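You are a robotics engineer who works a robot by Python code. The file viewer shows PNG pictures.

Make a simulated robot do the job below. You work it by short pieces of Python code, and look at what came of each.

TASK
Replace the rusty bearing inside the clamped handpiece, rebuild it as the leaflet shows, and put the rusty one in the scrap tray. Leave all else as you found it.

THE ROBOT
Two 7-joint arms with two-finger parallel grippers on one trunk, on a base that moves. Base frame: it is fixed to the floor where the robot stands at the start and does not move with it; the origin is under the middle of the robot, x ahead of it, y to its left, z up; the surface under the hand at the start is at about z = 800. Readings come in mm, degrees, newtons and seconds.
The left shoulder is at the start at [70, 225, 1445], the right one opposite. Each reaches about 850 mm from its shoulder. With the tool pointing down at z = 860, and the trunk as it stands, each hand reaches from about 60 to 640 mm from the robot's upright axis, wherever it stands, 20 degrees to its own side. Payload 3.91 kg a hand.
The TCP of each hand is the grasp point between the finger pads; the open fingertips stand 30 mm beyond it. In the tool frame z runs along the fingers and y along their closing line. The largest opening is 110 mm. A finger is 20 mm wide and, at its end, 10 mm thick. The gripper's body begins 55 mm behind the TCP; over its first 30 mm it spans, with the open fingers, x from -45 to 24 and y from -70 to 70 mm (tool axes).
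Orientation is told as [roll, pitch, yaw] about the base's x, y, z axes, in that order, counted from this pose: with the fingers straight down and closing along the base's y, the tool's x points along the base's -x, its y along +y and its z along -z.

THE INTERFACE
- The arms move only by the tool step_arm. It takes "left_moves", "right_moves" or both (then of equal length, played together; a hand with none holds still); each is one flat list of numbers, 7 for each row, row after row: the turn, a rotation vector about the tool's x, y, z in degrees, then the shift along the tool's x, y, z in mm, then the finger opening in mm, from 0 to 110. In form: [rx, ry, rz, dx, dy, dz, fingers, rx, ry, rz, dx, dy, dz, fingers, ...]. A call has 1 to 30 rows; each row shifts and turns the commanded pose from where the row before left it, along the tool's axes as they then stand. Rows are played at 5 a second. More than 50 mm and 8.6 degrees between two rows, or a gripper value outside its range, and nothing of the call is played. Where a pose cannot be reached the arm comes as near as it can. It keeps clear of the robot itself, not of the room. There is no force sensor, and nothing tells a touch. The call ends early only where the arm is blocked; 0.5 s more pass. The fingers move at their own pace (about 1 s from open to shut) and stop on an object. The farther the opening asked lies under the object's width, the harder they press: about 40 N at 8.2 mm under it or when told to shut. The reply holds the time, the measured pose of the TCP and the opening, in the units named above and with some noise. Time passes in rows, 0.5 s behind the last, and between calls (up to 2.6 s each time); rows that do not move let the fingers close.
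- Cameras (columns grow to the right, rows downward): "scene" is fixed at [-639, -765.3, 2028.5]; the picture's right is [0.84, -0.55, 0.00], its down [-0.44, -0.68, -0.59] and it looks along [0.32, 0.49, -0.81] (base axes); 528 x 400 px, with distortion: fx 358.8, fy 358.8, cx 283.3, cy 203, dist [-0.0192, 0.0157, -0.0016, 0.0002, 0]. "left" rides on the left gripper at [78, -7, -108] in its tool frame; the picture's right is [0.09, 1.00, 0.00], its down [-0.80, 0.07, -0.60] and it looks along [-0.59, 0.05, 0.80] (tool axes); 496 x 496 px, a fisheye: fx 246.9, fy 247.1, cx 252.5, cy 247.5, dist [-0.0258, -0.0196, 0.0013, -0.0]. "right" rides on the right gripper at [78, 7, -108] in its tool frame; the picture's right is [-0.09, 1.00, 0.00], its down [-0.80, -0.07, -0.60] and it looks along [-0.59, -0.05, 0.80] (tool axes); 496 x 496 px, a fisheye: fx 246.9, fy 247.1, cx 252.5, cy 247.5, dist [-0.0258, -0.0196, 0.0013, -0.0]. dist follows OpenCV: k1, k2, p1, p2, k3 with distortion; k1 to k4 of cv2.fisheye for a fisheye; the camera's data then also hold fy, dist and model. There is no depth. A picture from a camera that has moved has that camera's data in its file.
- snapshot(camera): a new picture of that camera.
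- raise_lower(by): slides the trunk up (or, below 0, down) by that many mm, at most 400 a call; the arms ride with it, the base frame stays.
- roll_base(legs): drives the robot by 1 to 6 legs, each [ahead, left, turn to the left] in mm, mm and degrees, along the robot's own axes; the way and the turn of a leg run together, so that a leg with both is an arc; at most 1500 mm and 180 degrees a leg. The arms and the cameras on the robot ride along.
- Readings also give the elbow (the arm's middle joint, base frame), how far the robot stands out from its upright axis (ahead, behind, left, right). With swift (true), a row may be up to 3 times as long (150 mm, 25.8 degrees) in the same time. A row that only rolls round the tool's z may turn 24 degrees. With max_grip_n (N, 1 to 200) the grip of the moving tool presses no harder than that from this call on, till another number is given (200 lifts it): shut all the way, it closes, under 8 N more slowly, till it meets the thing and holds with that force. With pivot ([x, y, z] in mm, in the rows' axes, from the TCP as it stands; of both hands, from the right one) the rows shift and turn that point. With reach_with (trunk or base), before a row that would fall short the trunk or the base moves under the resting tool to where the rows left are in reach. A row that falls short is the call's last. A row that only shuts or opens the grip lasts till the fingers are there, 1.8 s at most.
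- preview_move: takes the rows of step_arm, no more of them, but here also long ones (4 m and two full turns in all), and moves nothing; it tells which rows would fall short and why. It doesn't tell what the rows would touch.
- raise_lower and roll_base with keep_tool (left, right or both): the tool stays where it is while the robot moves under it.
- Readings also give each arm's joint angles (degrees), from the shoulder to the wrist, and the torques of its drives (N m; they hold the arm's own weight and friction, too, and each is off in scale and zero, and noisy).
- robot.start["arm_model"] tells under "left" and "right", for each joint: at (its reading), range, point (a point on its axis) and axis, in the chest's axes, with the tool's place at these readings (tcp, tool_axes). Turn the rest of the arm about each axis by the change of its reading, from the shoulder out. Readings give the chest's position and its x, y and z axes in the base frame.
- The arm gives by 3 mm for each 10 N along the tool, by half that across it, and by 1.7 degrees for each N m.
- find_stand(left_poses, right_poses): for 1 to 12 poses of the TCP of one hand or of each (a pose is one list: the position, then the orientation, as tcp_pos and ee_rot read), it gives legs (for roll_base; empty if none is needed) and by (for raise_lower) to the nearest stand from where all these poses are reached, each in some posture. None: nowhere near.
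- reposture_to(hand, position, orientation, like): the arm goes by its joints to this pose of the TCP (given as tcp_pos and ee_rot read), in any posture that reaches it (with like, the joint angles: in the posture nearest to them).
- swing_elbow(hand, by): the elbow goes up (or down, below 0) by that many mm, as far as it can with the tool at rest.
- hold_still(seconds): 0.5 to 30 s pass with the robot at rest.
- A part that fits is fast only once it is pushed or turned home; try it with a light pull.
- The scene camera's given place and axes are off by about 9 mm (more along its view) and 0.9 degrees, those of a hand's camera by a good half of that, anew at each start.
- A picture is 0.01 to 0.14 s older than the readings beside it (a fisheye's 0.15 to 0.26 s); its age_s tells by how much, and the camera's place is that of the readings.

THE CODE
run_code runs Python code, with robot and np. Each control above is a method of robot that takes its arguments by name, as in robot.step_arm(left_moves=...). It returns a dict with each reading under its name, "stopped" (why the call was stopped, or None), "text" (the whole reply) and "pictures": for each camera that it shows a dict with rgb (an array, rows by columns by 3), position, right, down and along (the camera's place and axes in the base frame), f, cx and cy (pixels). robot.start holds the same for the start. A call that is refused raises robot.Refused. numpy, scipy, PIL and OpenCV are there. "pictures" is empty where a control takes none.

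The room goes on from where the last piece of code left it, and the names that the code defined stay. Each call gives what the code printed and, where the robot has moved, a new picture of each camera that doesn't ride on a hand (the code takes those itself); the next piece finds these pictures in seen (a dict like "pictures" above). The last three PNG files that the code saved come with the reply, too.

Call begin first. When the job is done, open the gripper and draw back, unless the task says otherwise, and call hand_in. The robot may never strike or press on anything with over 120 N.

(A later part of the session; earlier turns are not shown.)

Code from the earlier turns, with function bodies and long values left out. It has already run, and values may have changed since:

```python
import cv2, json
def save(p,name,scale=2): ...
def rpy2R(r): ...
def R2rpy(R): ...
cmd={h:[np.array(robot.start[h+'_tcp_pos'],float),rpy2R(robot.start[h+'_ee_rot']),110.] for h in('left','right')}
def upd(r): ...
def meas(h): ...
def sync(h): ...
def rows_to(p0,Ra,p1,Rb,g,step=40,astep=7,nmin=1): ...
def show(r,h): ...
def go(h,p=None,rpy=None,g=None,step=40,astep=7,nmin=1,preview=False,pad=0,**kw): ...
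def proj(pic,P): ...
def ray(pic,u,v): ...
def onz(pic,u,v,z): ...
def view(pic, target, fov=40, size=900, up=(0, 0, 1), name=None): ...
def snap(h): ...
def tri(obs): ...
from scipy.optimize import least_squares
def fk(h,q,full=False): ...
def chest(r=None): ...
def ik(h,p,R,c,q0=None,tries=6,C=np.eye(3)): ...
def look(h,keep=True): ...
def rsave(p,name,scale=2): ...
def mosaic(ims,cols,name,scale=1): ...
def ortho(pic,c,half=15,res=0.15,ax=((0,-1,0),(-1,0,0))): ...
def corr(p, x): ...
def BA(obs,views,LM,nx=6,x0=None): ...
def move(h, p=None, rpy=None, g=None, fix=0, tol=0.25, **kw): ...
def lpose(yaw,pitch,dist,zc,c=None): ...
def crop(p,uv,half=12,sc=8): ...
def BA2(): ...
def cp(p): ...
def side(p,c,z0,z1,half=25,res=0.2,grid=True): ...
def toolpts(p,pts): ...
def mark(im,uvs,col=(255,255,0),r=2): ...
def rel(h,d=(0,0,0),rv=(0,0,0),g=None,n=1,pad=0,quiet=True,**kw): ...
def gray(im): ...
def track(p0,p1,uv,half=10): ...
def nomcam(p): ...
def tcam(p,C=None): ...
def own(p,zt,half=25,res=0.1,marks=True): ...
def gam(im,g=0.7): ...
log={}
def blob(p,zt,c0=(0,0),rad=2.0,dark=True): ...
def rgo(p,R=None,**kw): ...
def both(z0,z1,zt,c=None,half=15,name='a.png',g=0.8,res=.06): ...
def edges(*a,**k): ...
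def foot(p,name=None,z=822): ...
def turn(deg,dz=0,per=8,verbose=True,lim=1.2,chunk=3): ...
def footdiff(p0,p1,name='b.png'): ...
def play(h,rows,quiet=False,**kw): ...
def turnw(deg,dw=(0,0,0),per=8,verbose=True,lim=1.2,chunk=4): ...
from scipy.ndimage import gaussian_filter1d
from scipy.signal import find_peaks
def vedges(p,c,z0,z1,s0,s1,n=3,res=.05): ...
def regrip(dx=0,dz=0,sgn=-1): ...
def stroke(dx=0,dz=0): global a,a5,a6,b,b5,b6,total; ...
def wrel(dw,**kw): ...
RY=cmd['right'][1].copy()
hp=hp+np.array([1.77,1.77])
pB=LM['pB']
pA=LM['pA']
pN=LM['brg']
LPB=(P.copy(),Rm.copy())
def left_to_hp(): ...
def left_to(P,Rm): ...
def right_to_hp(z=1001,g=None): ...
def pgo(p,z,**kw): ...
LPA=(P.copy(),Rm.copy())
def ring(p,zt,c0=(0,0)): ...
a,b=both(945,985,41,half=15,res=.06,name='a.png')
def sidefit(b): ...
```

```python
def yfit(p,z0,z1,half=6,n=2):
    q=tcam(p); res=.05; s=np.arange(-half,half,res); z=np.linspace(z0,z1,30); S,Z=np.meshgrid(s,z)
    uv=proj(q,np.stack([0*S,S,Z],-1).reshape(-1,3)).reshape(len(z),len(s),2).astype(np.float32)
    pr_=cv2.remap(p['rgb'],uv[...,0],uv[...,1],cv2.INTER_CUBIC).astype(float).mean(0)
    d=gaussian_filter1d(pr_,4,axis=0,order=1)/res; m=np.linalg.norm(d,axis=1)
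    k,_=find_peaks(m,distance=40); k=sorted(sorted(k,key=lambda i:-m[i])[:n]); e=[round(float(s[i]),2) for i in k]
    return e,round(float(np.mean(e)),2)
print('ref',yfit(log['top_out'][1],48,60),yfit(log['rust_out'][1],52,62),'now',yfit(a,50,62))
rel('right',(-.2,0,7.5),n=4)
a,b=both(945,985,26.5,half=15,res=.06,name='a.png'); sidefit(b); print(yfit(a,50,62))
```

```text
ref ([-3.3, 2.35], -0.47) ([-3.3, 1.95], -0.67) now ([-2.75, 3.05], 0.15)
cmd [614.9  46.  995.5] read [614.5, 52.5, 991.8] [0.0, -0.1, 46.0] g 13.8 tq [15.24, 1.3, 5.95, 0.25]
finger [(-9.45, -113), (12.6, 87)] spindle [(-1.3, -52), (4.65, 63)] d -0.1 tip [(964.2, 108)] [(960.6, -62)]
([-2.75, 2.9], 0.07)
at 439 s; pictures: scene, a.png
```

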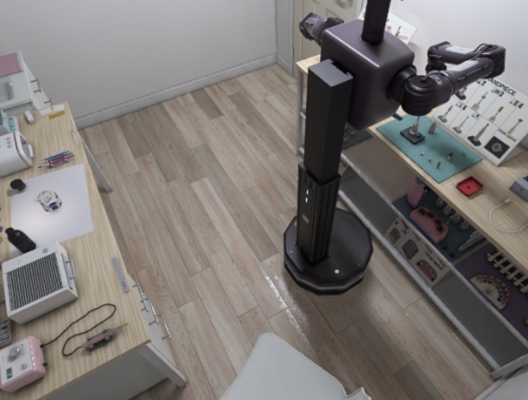

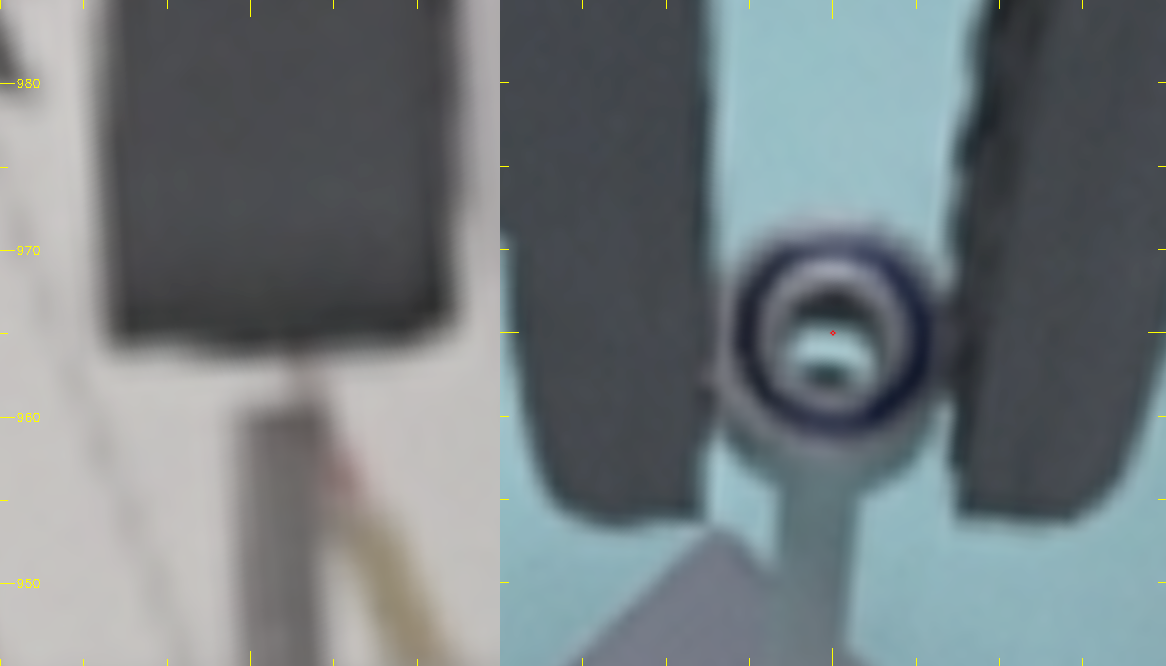

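```python
rel('right',(0,.05,6),n=5)
a,b=both(945,985,26.5,half=15,res=.06,name='a.png'); print(ring(a,26.5),vedges(b,hp,952,966,-8,-4,1))
```

```text
cmd [614.9  46.1 989.5] read [614.2, 53.1, 986.2] [0.0, -0.1, 45.8] g 13.8 tq [15.01, 0.32, 6.03, 0.56]
[ 0.19 -0.04  5.27] [(958.15, 102)]
at 441 s; pictures: scene, a.png
```

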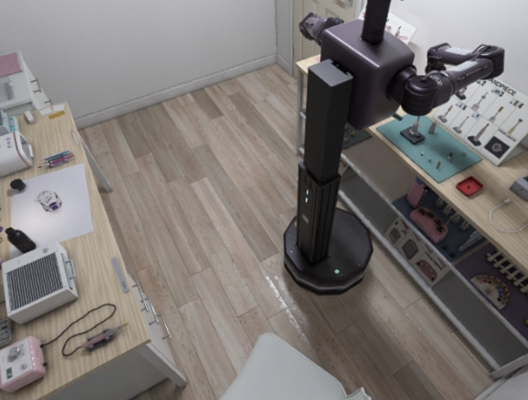

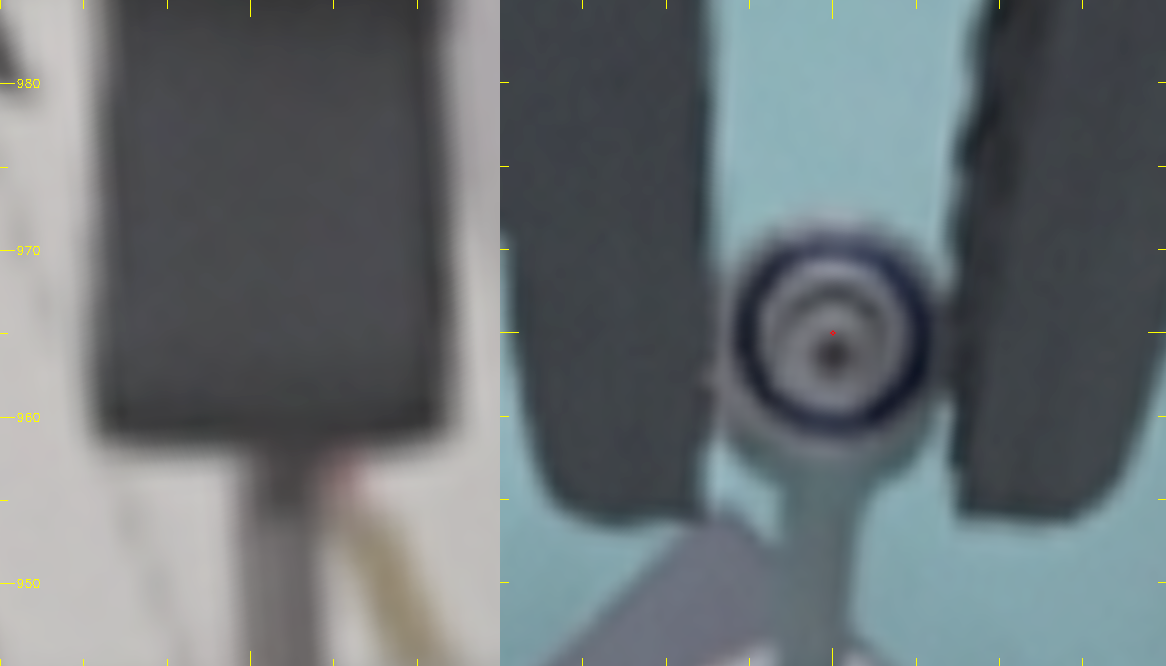

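```python
b10=b
rel('right',(0.1,0,25),n=9); a,b=both(915,955,26.5,half=15,res=.06,name='b.png'); print(ring(a,26.5),blob(a,2,(0,0)))
rel('right',(0,0,28),n=10); a,b=both(885,925,26.5,half=15,res=.06,name='a.png'); print(ring(a,26.5),blob(a,-25,(0,0)),vedges(b,hp,896,912,-6,-3,2))
```

```text
cmd [614.8  46.  964.5] read [614.1, 51.9, 960.4] [0.0, 0.2, 46.0] g 13.8 tq [15.49, 0.97, 6.42, 0.13]
[ 0.17 -0.05  5.26] [0.52 0.05]
cmd [614.8  46.  936.5] read [613.8, 52.4, 933.5] [0.1, 0.2, 46.0] g 13.8 tq [15.18, 0.29, 6.12, 0.12]
[ 0.23 -0.03  5.24] [0.21 0.27] [(901.9, 24), (901.0, 27)]
at 446 s; pictures: scene, b.png, a.png
```

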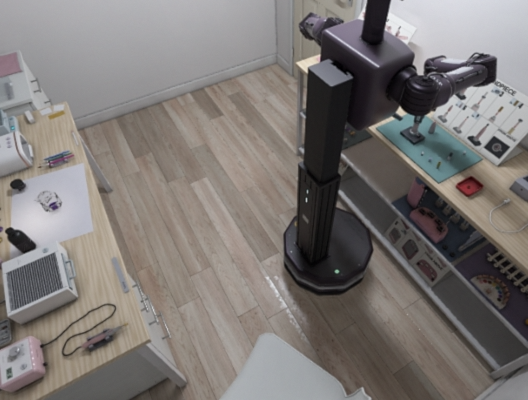

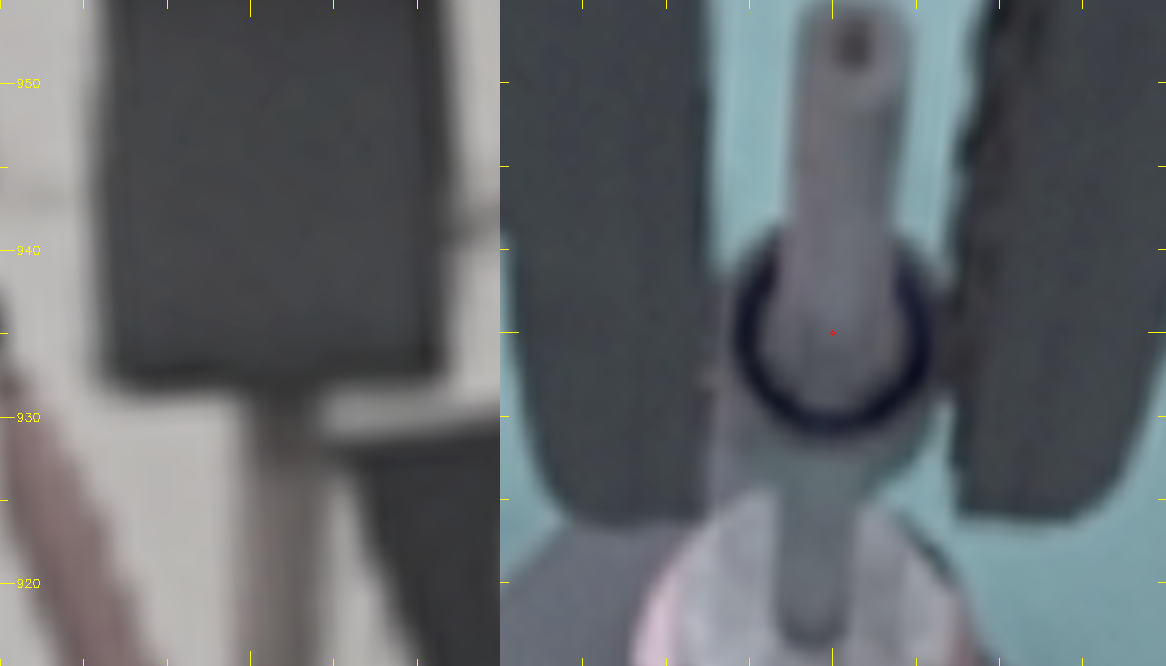

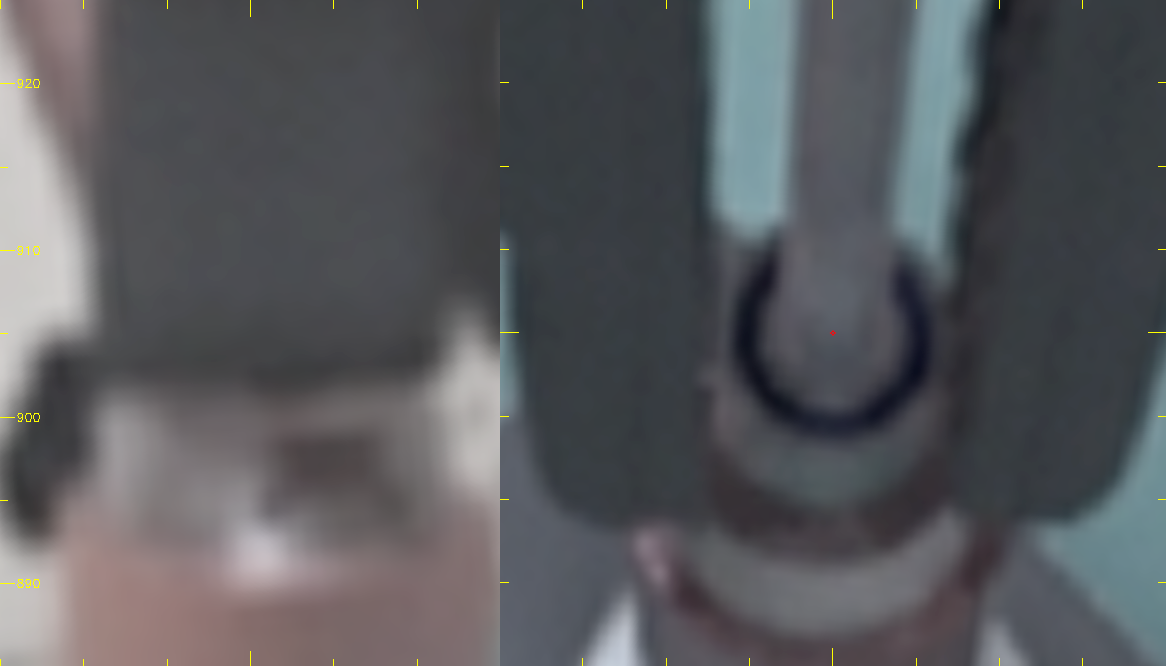

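```python
for d in (2.5,1.5,1.2):
    rel('right',(0,0,d),n=2); a,b=both(885,925,26.5,half=15,res=.06,name='a.png'); print(ring(a,26.5),blob(a,-28.5,(0,0)),vedges(b,hp,894,906,-6,-3,1))
```

```text
cmd [614.8  46.  934. ] read [613.8, 51.4, 932.2] [-0.1, 0.0, 45.9] g 13.8 tq [15.76, -0.54, 6.37, 1.0]
[ 0.18 -0.06  5.25] [1.44 0.03] [(899.45, 32)]
cmd [614.8  46.  932.5] read [613.4, 52.8, 930.5] [0.1, 0.1, 46.1] g 13.8 tq [15.56, 0.4, 6.54, 0.58]
[ 0.16 -0.04  5.28] [0.57 0.18] [(898.45, 34)]
cmd [614.8  46.  931.3] read [613.5, 52.7, 930.3] [0.1, 0.0, 46.1] g 13.8 tq [13.99, 1.33, 4.72, 0.79]
[ 0.22 -0.    5.28] [0.24 0.46] [(898.15, 28)]
at 450 s; pictures: scene, a.png
```

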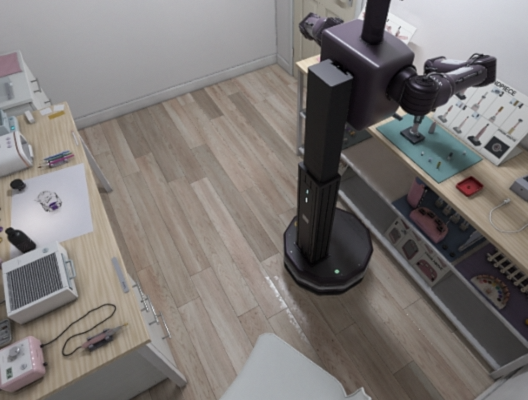

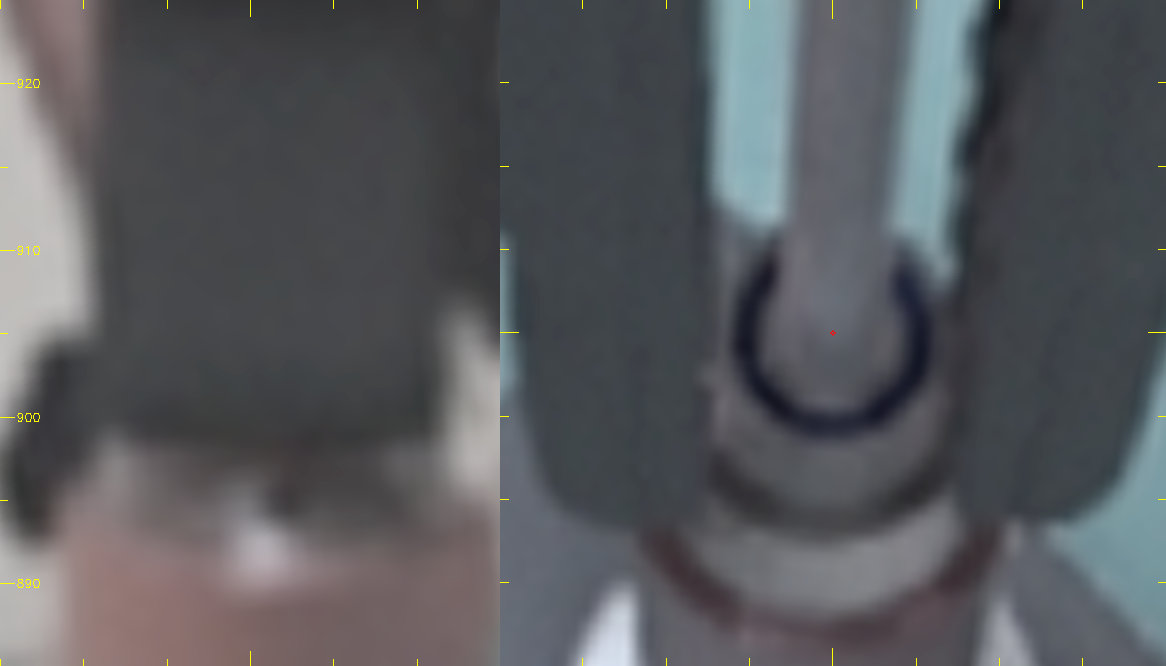

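```python
rel('right',(0,0,-.8)); rel('right',g=24,pad=3); rel('right',(0,0,-70),n=8)
a,b=both(885,925,96,half=15,res=.06,name='b.png')
p=cmd['right'][0]; go('right',[p[0],p[1],1025],RY,quiet=True,g=22)
sp=log['sp_park'][0]
go('right',[sp[0],sp[1],1025],RY,step=30); go('right',[sp[0],sp[1],890],RY,step=25)
left_to(*LPA)
a,b=both(810,865,42,pA,half=15,res=.07); print(blob(a,42,(0,0),4),edges(b,pA,860,868,14,n=2),edges(b,pA,838,844,9,n=2))
```

```text
cmd [ 614.8   46.  1002.1] read [613.5, 52.5, 998.7] [0.2, 0.0, 46.1] g 23.8 tq [14.93, 0.4, 6.45, 0.78]
right t 457.5 pos [557.7, -166.7, 1022.8] rot [0.0, 0.1, 46.0] grip 21.9 stopped None
right t 459.2 pos [559.4, -168.1, 887.4] rot [-0.1, 0.2, 45.9] grip 21.9 stopped None
left t 463.7 pos [486.0, -87.9, 902.3] rot [-0.4, -52.1, -44.9] grip 110.1 stopped None
cmd [ 559.8 -172.1  890. ] read [559.4, -167.1, 886.1] [0.0, 0.1, 45.9] g 21.9 tq [12.35, 0.48, 5.46, 2.32]
[-0.64  1.18] [(-7.9, -67), (12.65, -10)] [(-3.25, -72), (8.25, 64)]
at 464 s; pictures: scene, b.png, a.png
```

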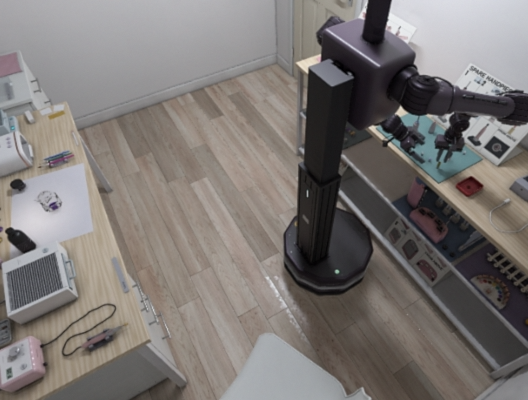

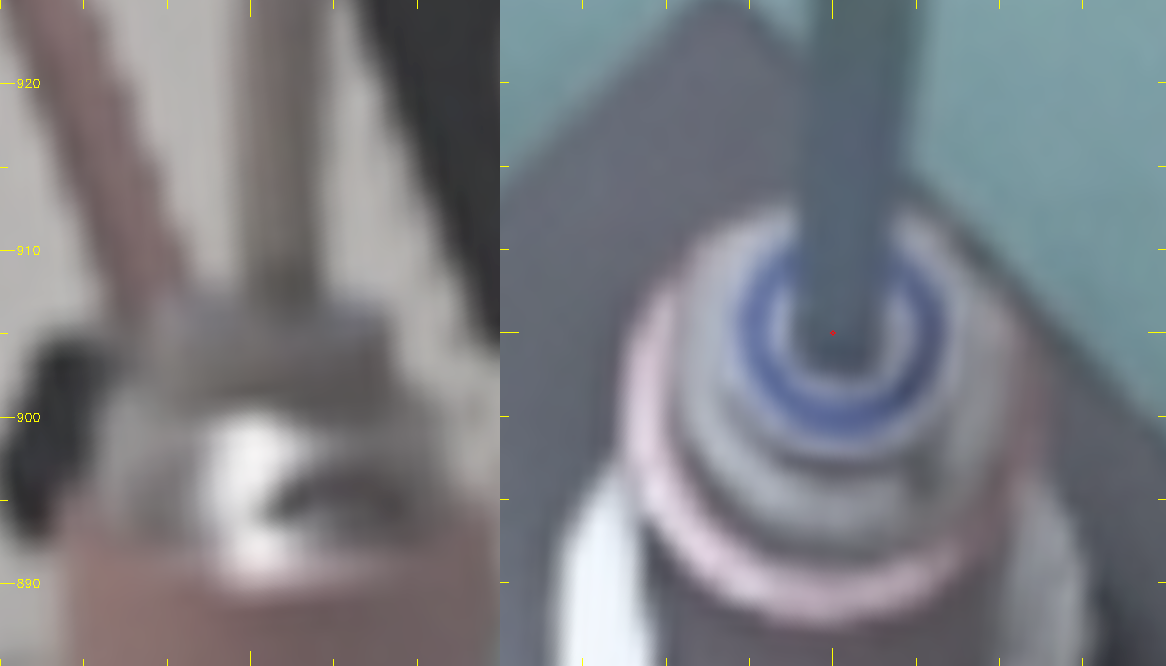

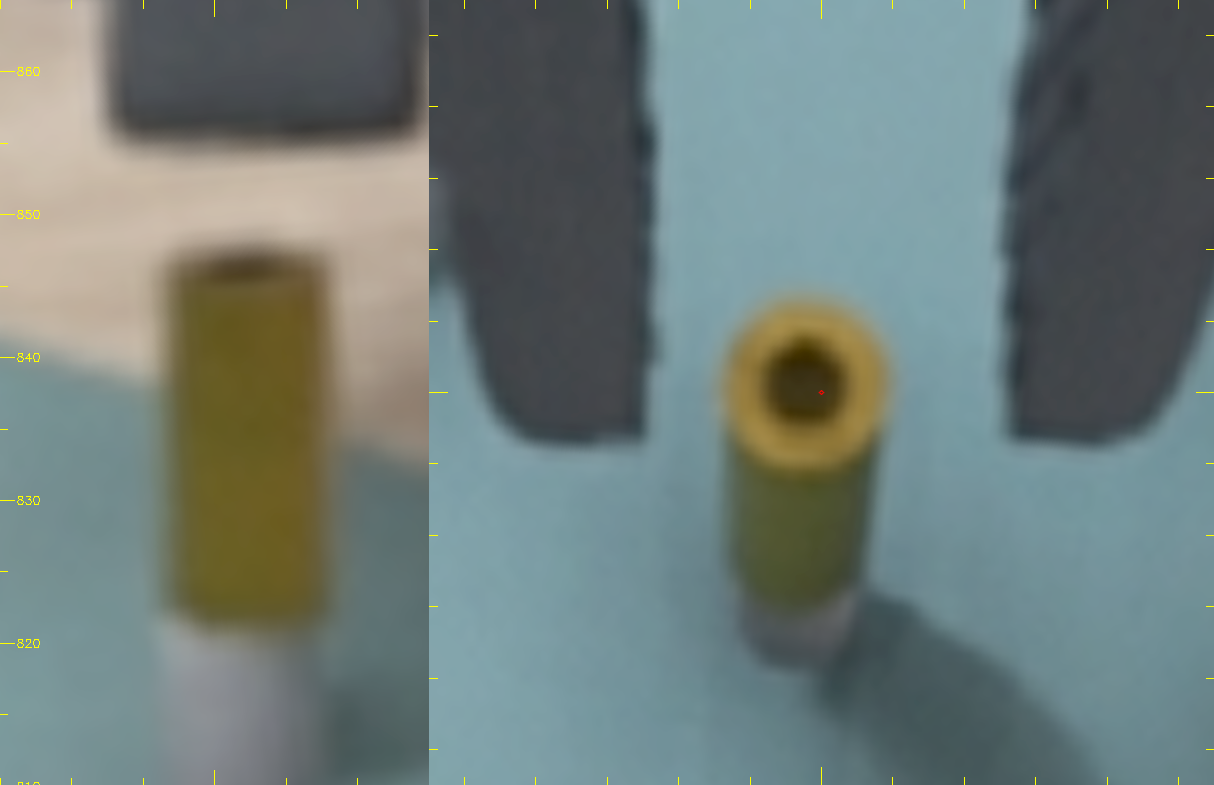

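```python
rel('right',(-.7,1.15,9),n=3); rel('right',(0,0,19.5),n=6)
a,b=both(810,850,13,pA,half=15,res=.06); print(blob(a,13,(0,0),4),blob(log['sp_out'][1],13,(0,0),4))
```

```text
cmd [ 559.5 -170.8  861.5] read [558.2, -164.3, 859.7] [0.0, 0.1, 45.9] g 21.9 tq [12.6, 1.93, 5.21, 2.57]
[ 1.61 -1.08] [0.03 0.13]
at 468 s; pictures: scene, a.png
```

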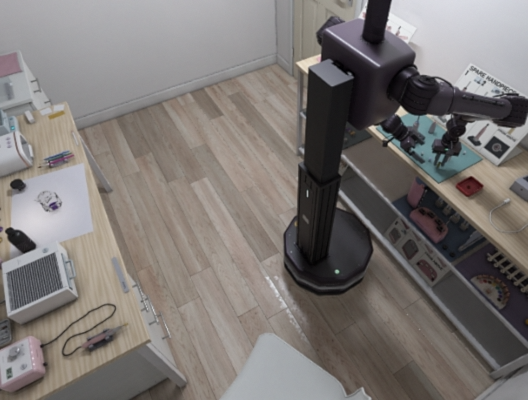

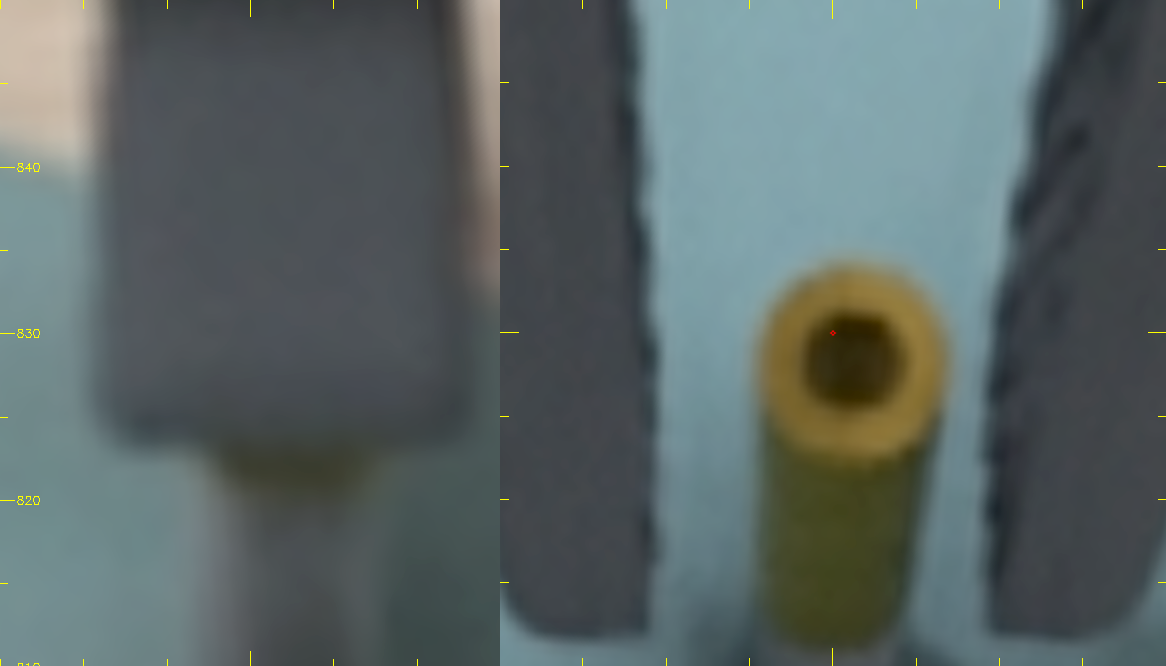

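```python
rel('right',(.9,-.8,0),n=2)
a,b=both(810,850,13,pA,half=15,res=.06); print(blob(a,13,(0,0),4))
```

```text
cmd [ 559.4 -172.   861.5] read [557.5, -167.4, 859.9] [0.0, 0.1, 45.9] g 21.9 tq [12.57, 0.5, 5.06, 2.72]
[ 0.65 -0.54]
at 469 s; pictures: scene, a.png
```

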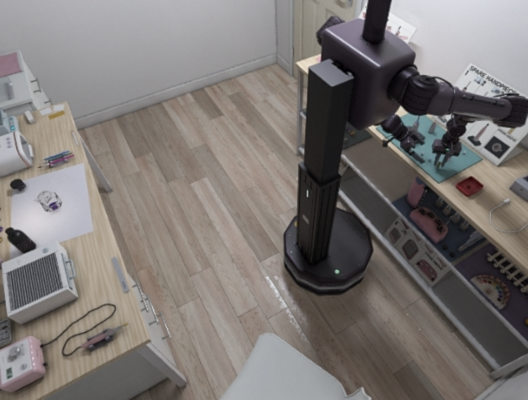

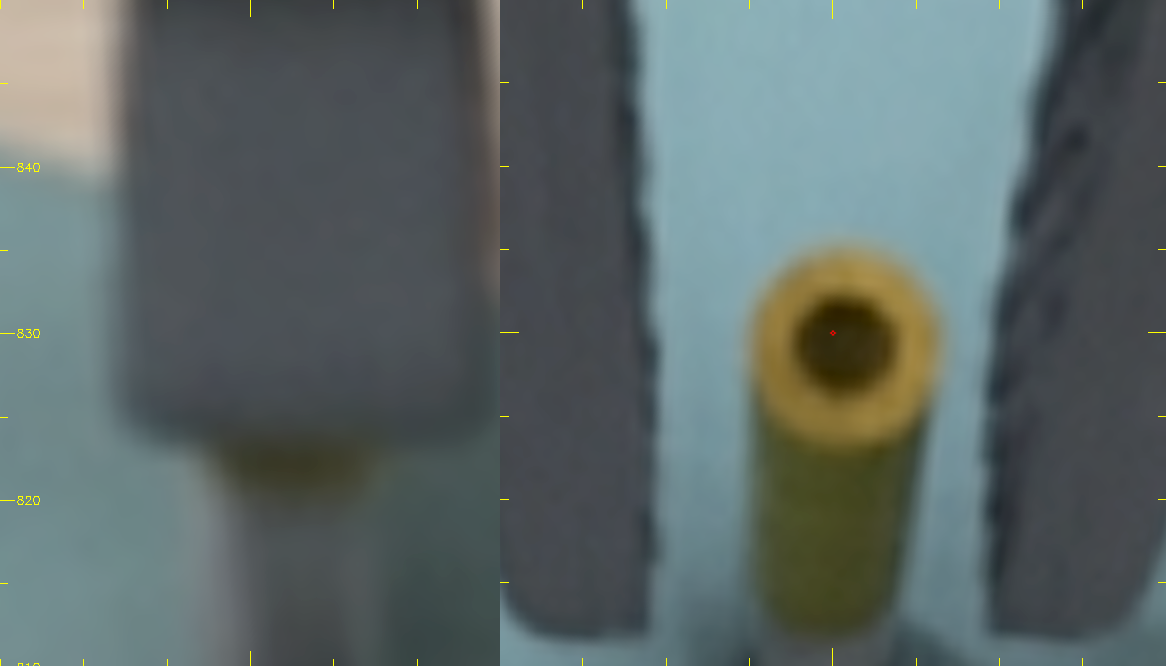

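```python
rel('right',(0,-.3,0),n=1); rel('right',g=0,pad=2,max_grip_n=20)
rel('right',(0,0,-12),n=5); rel('right',(0,0,-35),n=4)
a,b=both(850,890,13,pA,half=15,res=.06,name='b.png'); print(blob(a,13,(0,0),4))
left_to_hp(); right_to_hp(z=1008)
a,b=both(945,985,37,half=15,res=.06,name='a.png')
def spfit(b,a,z0,z1):
    f=edges(b,hp,z0,z1,10,n=2); s=edges(b,hp,934,941,6,n=2)
    print('spacer',f,'spindle',s,'d',round((f[0][0]+f[1][0]-s[0][0]-s[1][0])/2,2),'tip',vedges(b,hp,961.8,974,-3.5,-1.5,1),vedges(b,hp,955,962.5,-1,1.5,1),'y',yfit(a,56,66),yfit(a,32,38,8))
spfit(b,a,971,974); spfit(log['sp_out'][2],log['sp_out'][1],965.5,969)
```

```text
cmd [ 559.6 -172.2  908.5] read [558.5, -166.1, 906.6] [-0.1, 0.1, 45.8] g 11.0 tq [12.63, 0.59, 5.56, 2.77]
[0.72 0.24]
left t 478.8 pos [539.2, 131.9, 964.9] rot [-0.4, -57.8, -45.0] grip 110.1 stopped None
right t 484.5 pos [614.1, 53.4, 1006.6] rot [0.0, -0.3, 45.9] grip 11.0 stopped None
cmd [ 614.8   45.9 1008. ] read [614.1, 53.3, 1006.6] [0.0, -0.3, 45.9] g 11.0 tq [14.87, 0.88, 6.06, 0.25]
spacer [(-6.9, -100), (5.05, 97)] spindle [(-3.25, -57), (2.55, 55)] d -0.58 tip [(965.7, 51)] [(959.9, -51)] y ([-3.8, 2.05], -0.88) ([-6.1, 1.9], -2.1)
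spacer [(-6.2, -95), (5.7, 113)] spindle [(-3.0, -55), (2.25, 81)] d 0.12 tip [(964.35, 102)] [(960.65, -63)] y ([-2.8, 2.1], -0.35) ([-6.15, -2.65], -4.4)
at 485 s; pictures: scene, b.png, a.png
```

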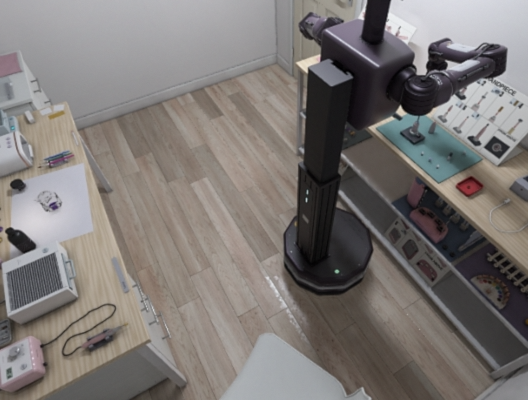

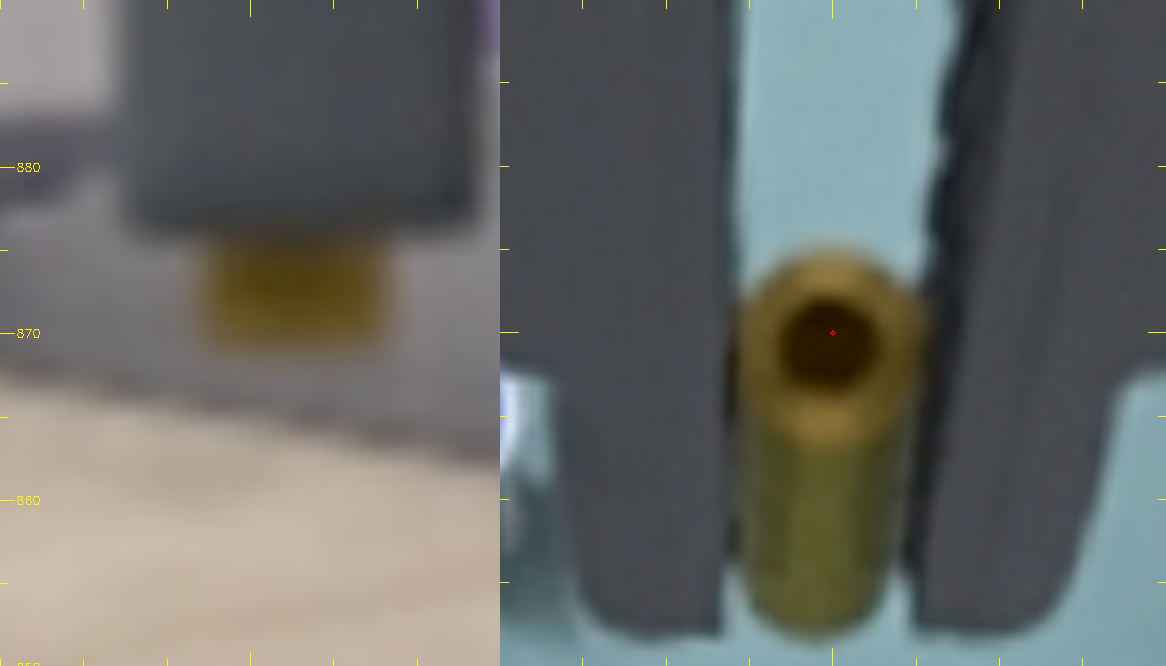

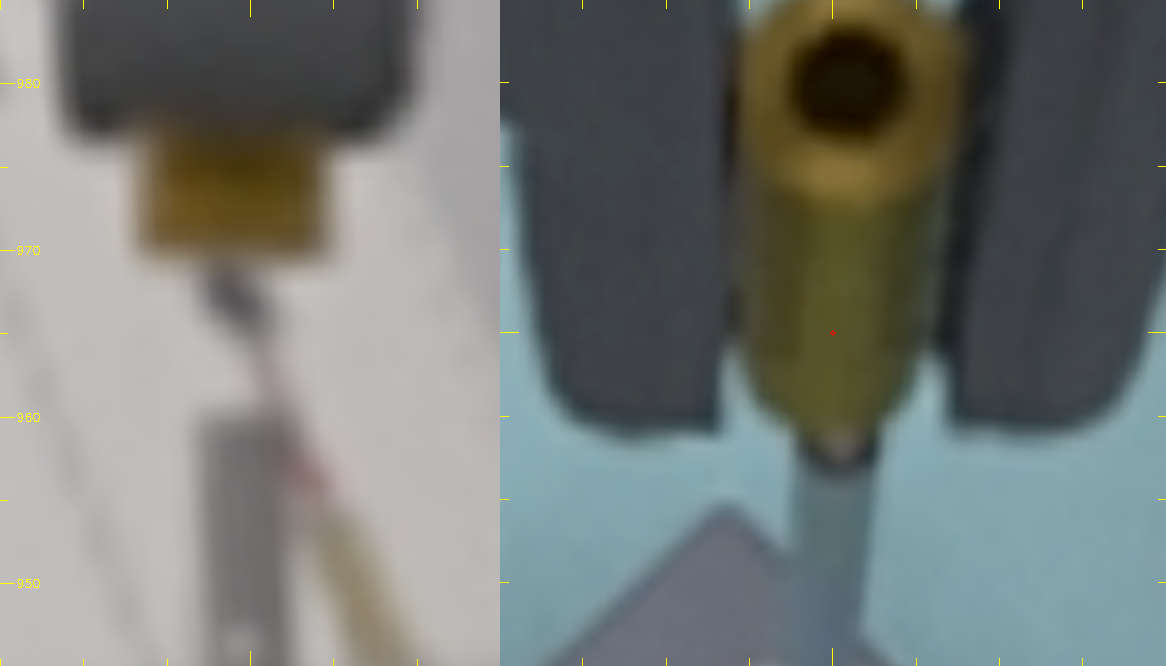

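```python
rel('right',(.5,-.7,7),n=4)
a,b=both(945,985,37,half=15,res=.06,name='a.png'); spfit(b,a,964,968)
```

```text
cmd [ 615.    45.1 1001. ] read [614.8, 51.5, 999.2] [0.0, -0.3, 45.9] g 11.0 tq [15.16, 1.12, 6.18, 0.71]
spacer [(-5.4, -90), (5.55, 99)] spindle [(-3.3, -57), (2.45, 56)] d 0.5 tip [(962.35, 81)] [(962.0, 61)] y ([-2.8, 2.4], -0.2) ([-6.1, 5.45], -0.32)
at 487 s; pictures: scene, a.png
```

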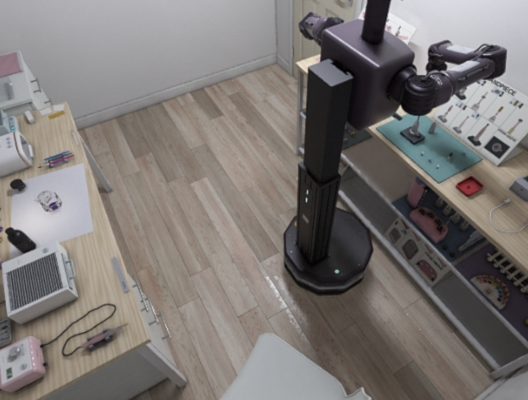

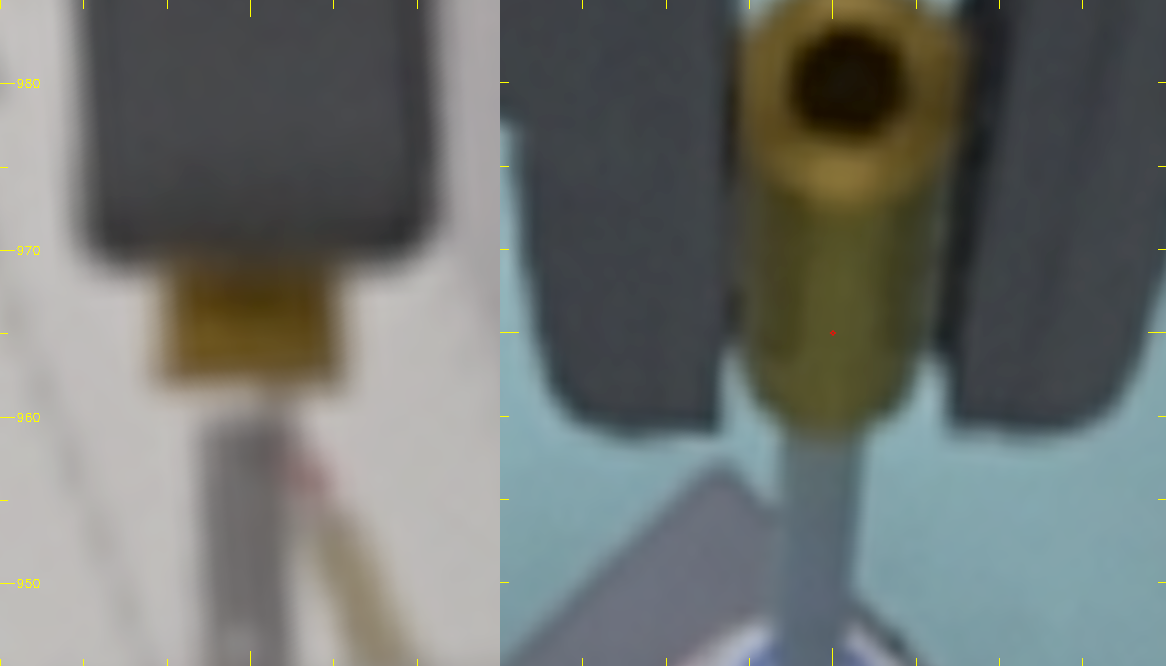

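```python
rel('right',(-.35,-.1,0.5),n=1); rel('right',(0,0,4.5),n=4)
a,b=both(945,985,37,half=15,res=.06,name='a.png'); print(blob(a,13,(0,0),4),vedges(b,hp,952,962,-5,-3.8,1))
```

```text
cmd [615.3  45.2 996. ] read [613.3, 51.5, 994.2] [0.0, -0.3, 45.9] g 11.0 tq [15.49, 1.05, 6.21, 0.32]
[0.77 0.33] [(956.45, 86)]
at 489 s; pictures: scene, a.png
```

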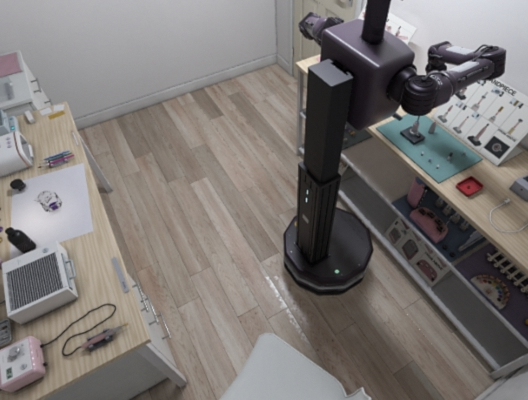

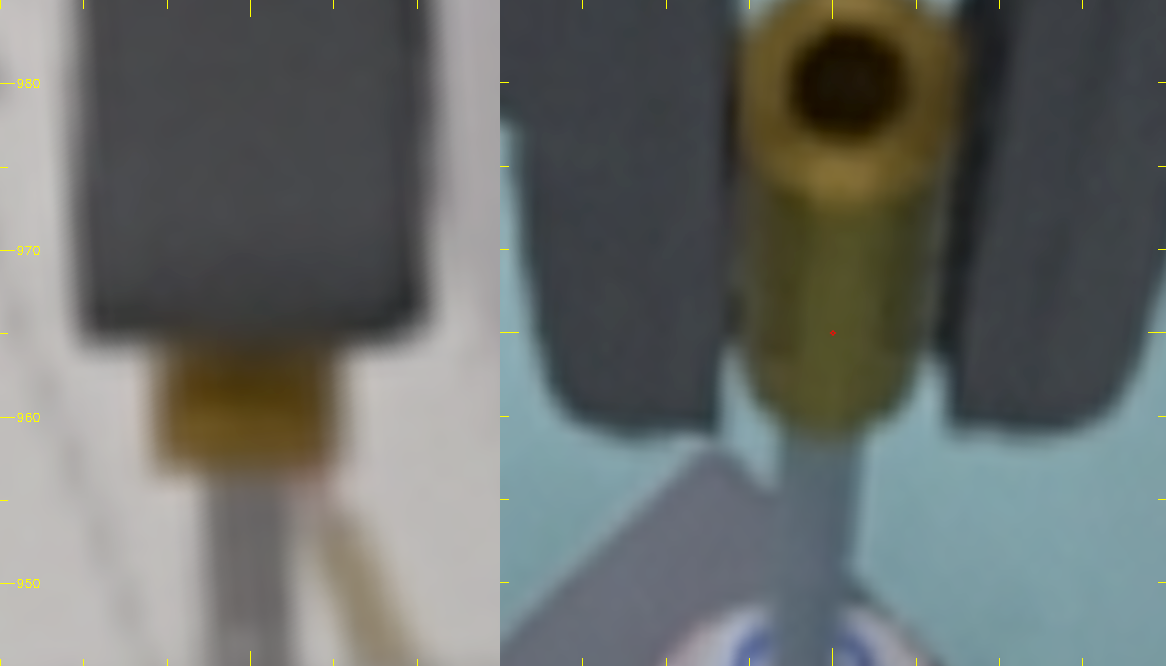

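```python
rel('right',(0,0,24),n=9); a,b=both(915,955,13,half=15,res=.06,name='b.png'); print(vedges(b,hp,926,938,-5,-3.8,1))
rel('right',(0,0,24),n=9); a,b=both(890,930,13,half=15,res=.06,name='a.png'); print(vedges(b,hp,903,912,-5,-3.8,2))
```

```text
cmd [615.3  45.2 972. ] read [613.5, 52.5, 969.0] [0.0, -0.3, 45.9] g 11.0 tq [15.05, 0.14, 5.74, 0.99]
[(932.25, 96)]
cmd [615.3  45.2 948. ] read [613.4, 50.7, 946.4] [0.0, -0.3, 45.9] g 11.0 tq [15.23, 0.6, 5.42, 0.68]
[(908.95, 21), (907.8, 25)]
at 495 s; pictures: scene, b.png, a.png
```

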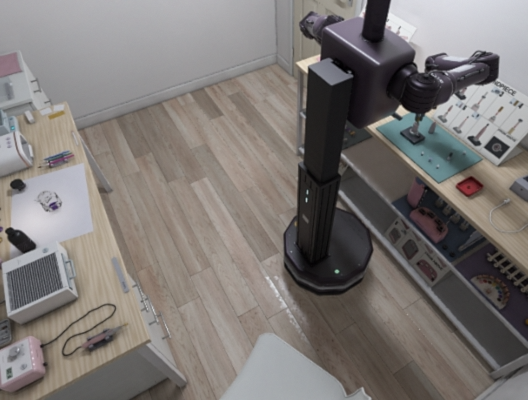

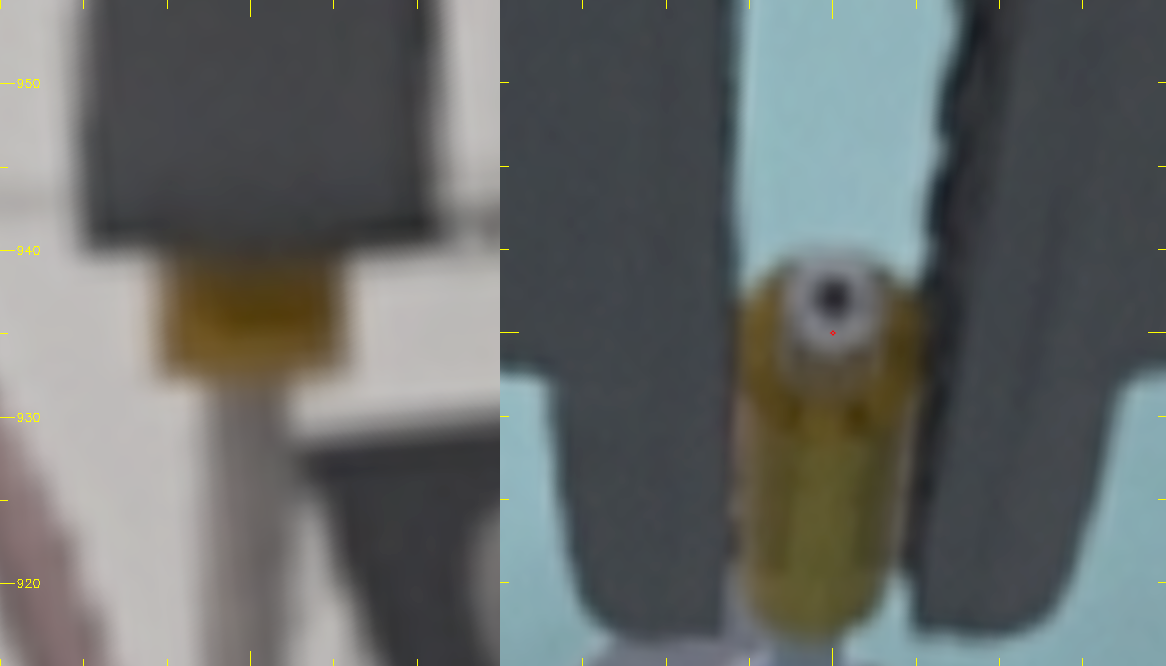

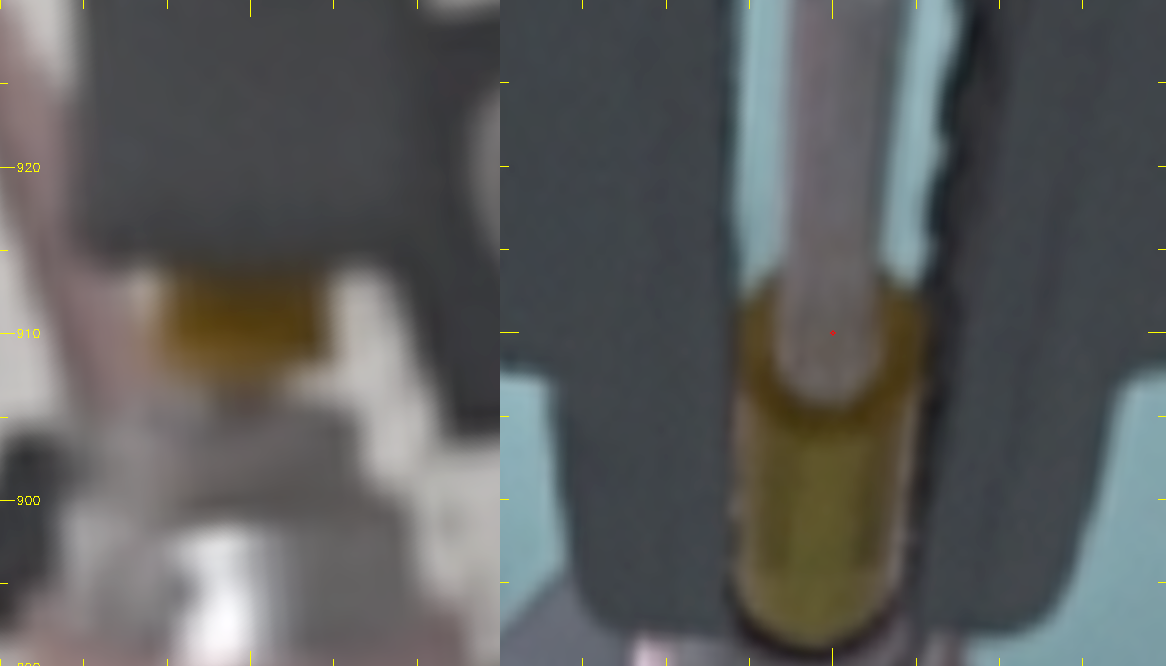

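```python
for d in (2.2,1.3,1.0):
    rel('right',(0,0,d),n=2); a,b=both(890,930,13,half=15,res=.06,name='a.png'); print(blob(a,-16,(0,0)),vedges(b,hp,906,918,6.5,9.5,1))
```

```text
cmd [615.3  45.2 945.8] read [613.7, 52.3, 944.0] [0.1, -0.2, 45.9] g 11.0 tq [15.43, 0.38, 5.76, 0.11]
[0.59 0.4 ] [(911.95, 88)]
cmd [615.3  45.2 944.5] read [613.9, 52.3, 942.2] [0.1, -0.2, 45.9] g 11.0 tq [15.11, 0.64, 5.7, 0.18]
[-0.74  0.8 ] [(910.8, 100)]
cmd [615.3  45.2 943.5] read [613.9, 52.2, 942.2] [0.1, -0.3, 45.9] g 11.0 tq [13.85, 0.71, 4.62, 0.18]
[-0.82  0.83] [(910.75, 102)]
at 499 s; pictures: scene, a.png
```

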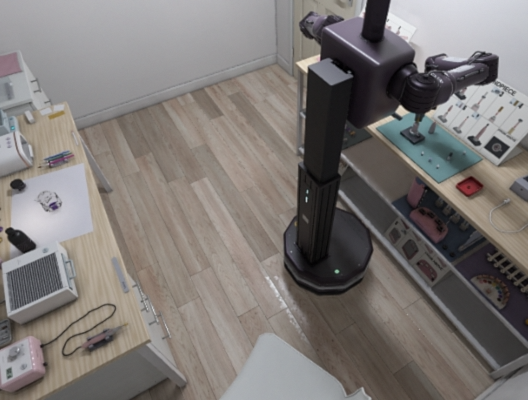

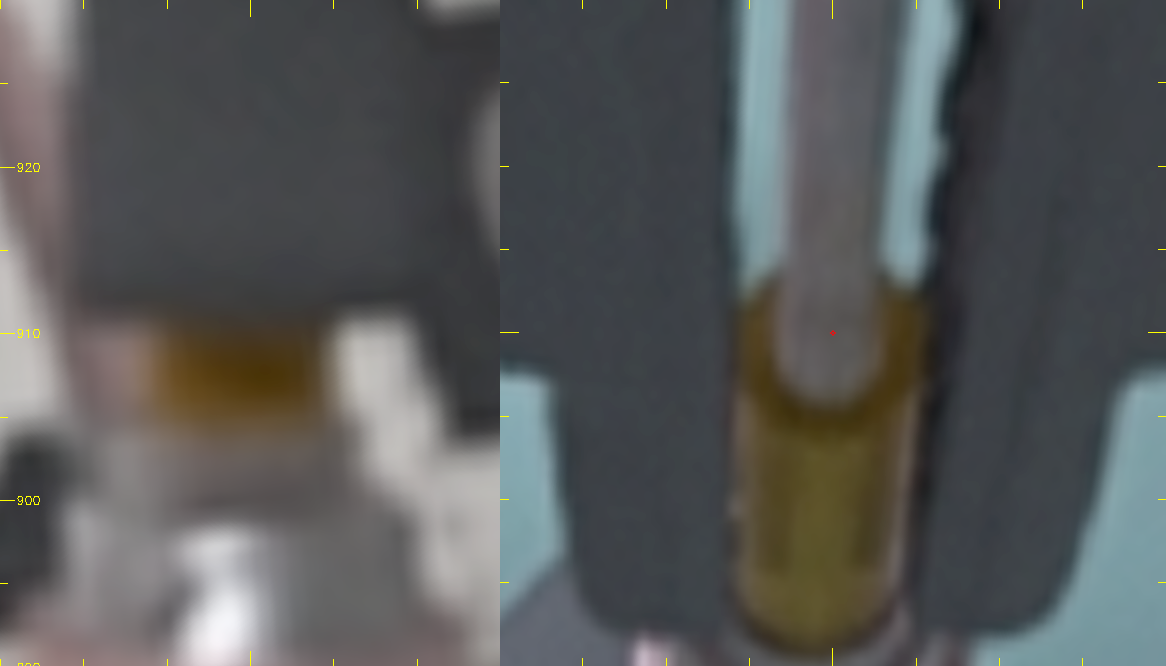

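```python
rel('right',(0,0,-.8)); rel('right',g=24,pad=3); rel('right',(0,0,-58),n=8)
a,b=both(890,965,72,half=15,res=.1,name='b.png')
p=cmd['right'][0]; go('right',[p[0],p[1],1025],RY,quiet=True)
tp=log['top_park'][0]
go('right',[tp[0],tp[1],1025],RY,step=30); go('right',[tp[0],tp[1],880],RY,step=25)
left_to(*LPB)
a,b=both(810,860,49,pB,half=15,res=.07); print(ring(a,49.5),edges(b,pB,852,858,14,n=2),vedges(b,pB,835,855,-6,6,1))
```

```text
cmd [ 615.3   45.2 1002.3] read [614.5, 51.5, 998.5] [0.1, -0.2, 45.9] g 24.3 tq [15.08, 0.96, 6.12, 0.68]
right t 505.2 pos [559.8, -115.0, 1021.8] rot [0.1, -0.3, 45.9] grip 24.3 stopped None
right t 507.0 pos [559.8, -116.2, 876.3] rot [0.1, -0.2, 45.9] grip 24.3 stopped None
left t 511.2 pos [489.3, -37.6, 901.8] rot [-0.7, -52.1, -44.3] grip 110.1 stopped None
cmd [ 561.1 -121.2  880. ] read [558.9, -116.2, 876.2] [0.1, -0.3, 45.9] g 24.3 tq [12.86, 1.39, 5.48, 2.55]
[ 0.91 -0.26  5.25] [(-10.85, -80), (11.45, 86)] [(842.05, 42)]
at 512 s; pictures: scene, b.png, a.png
```

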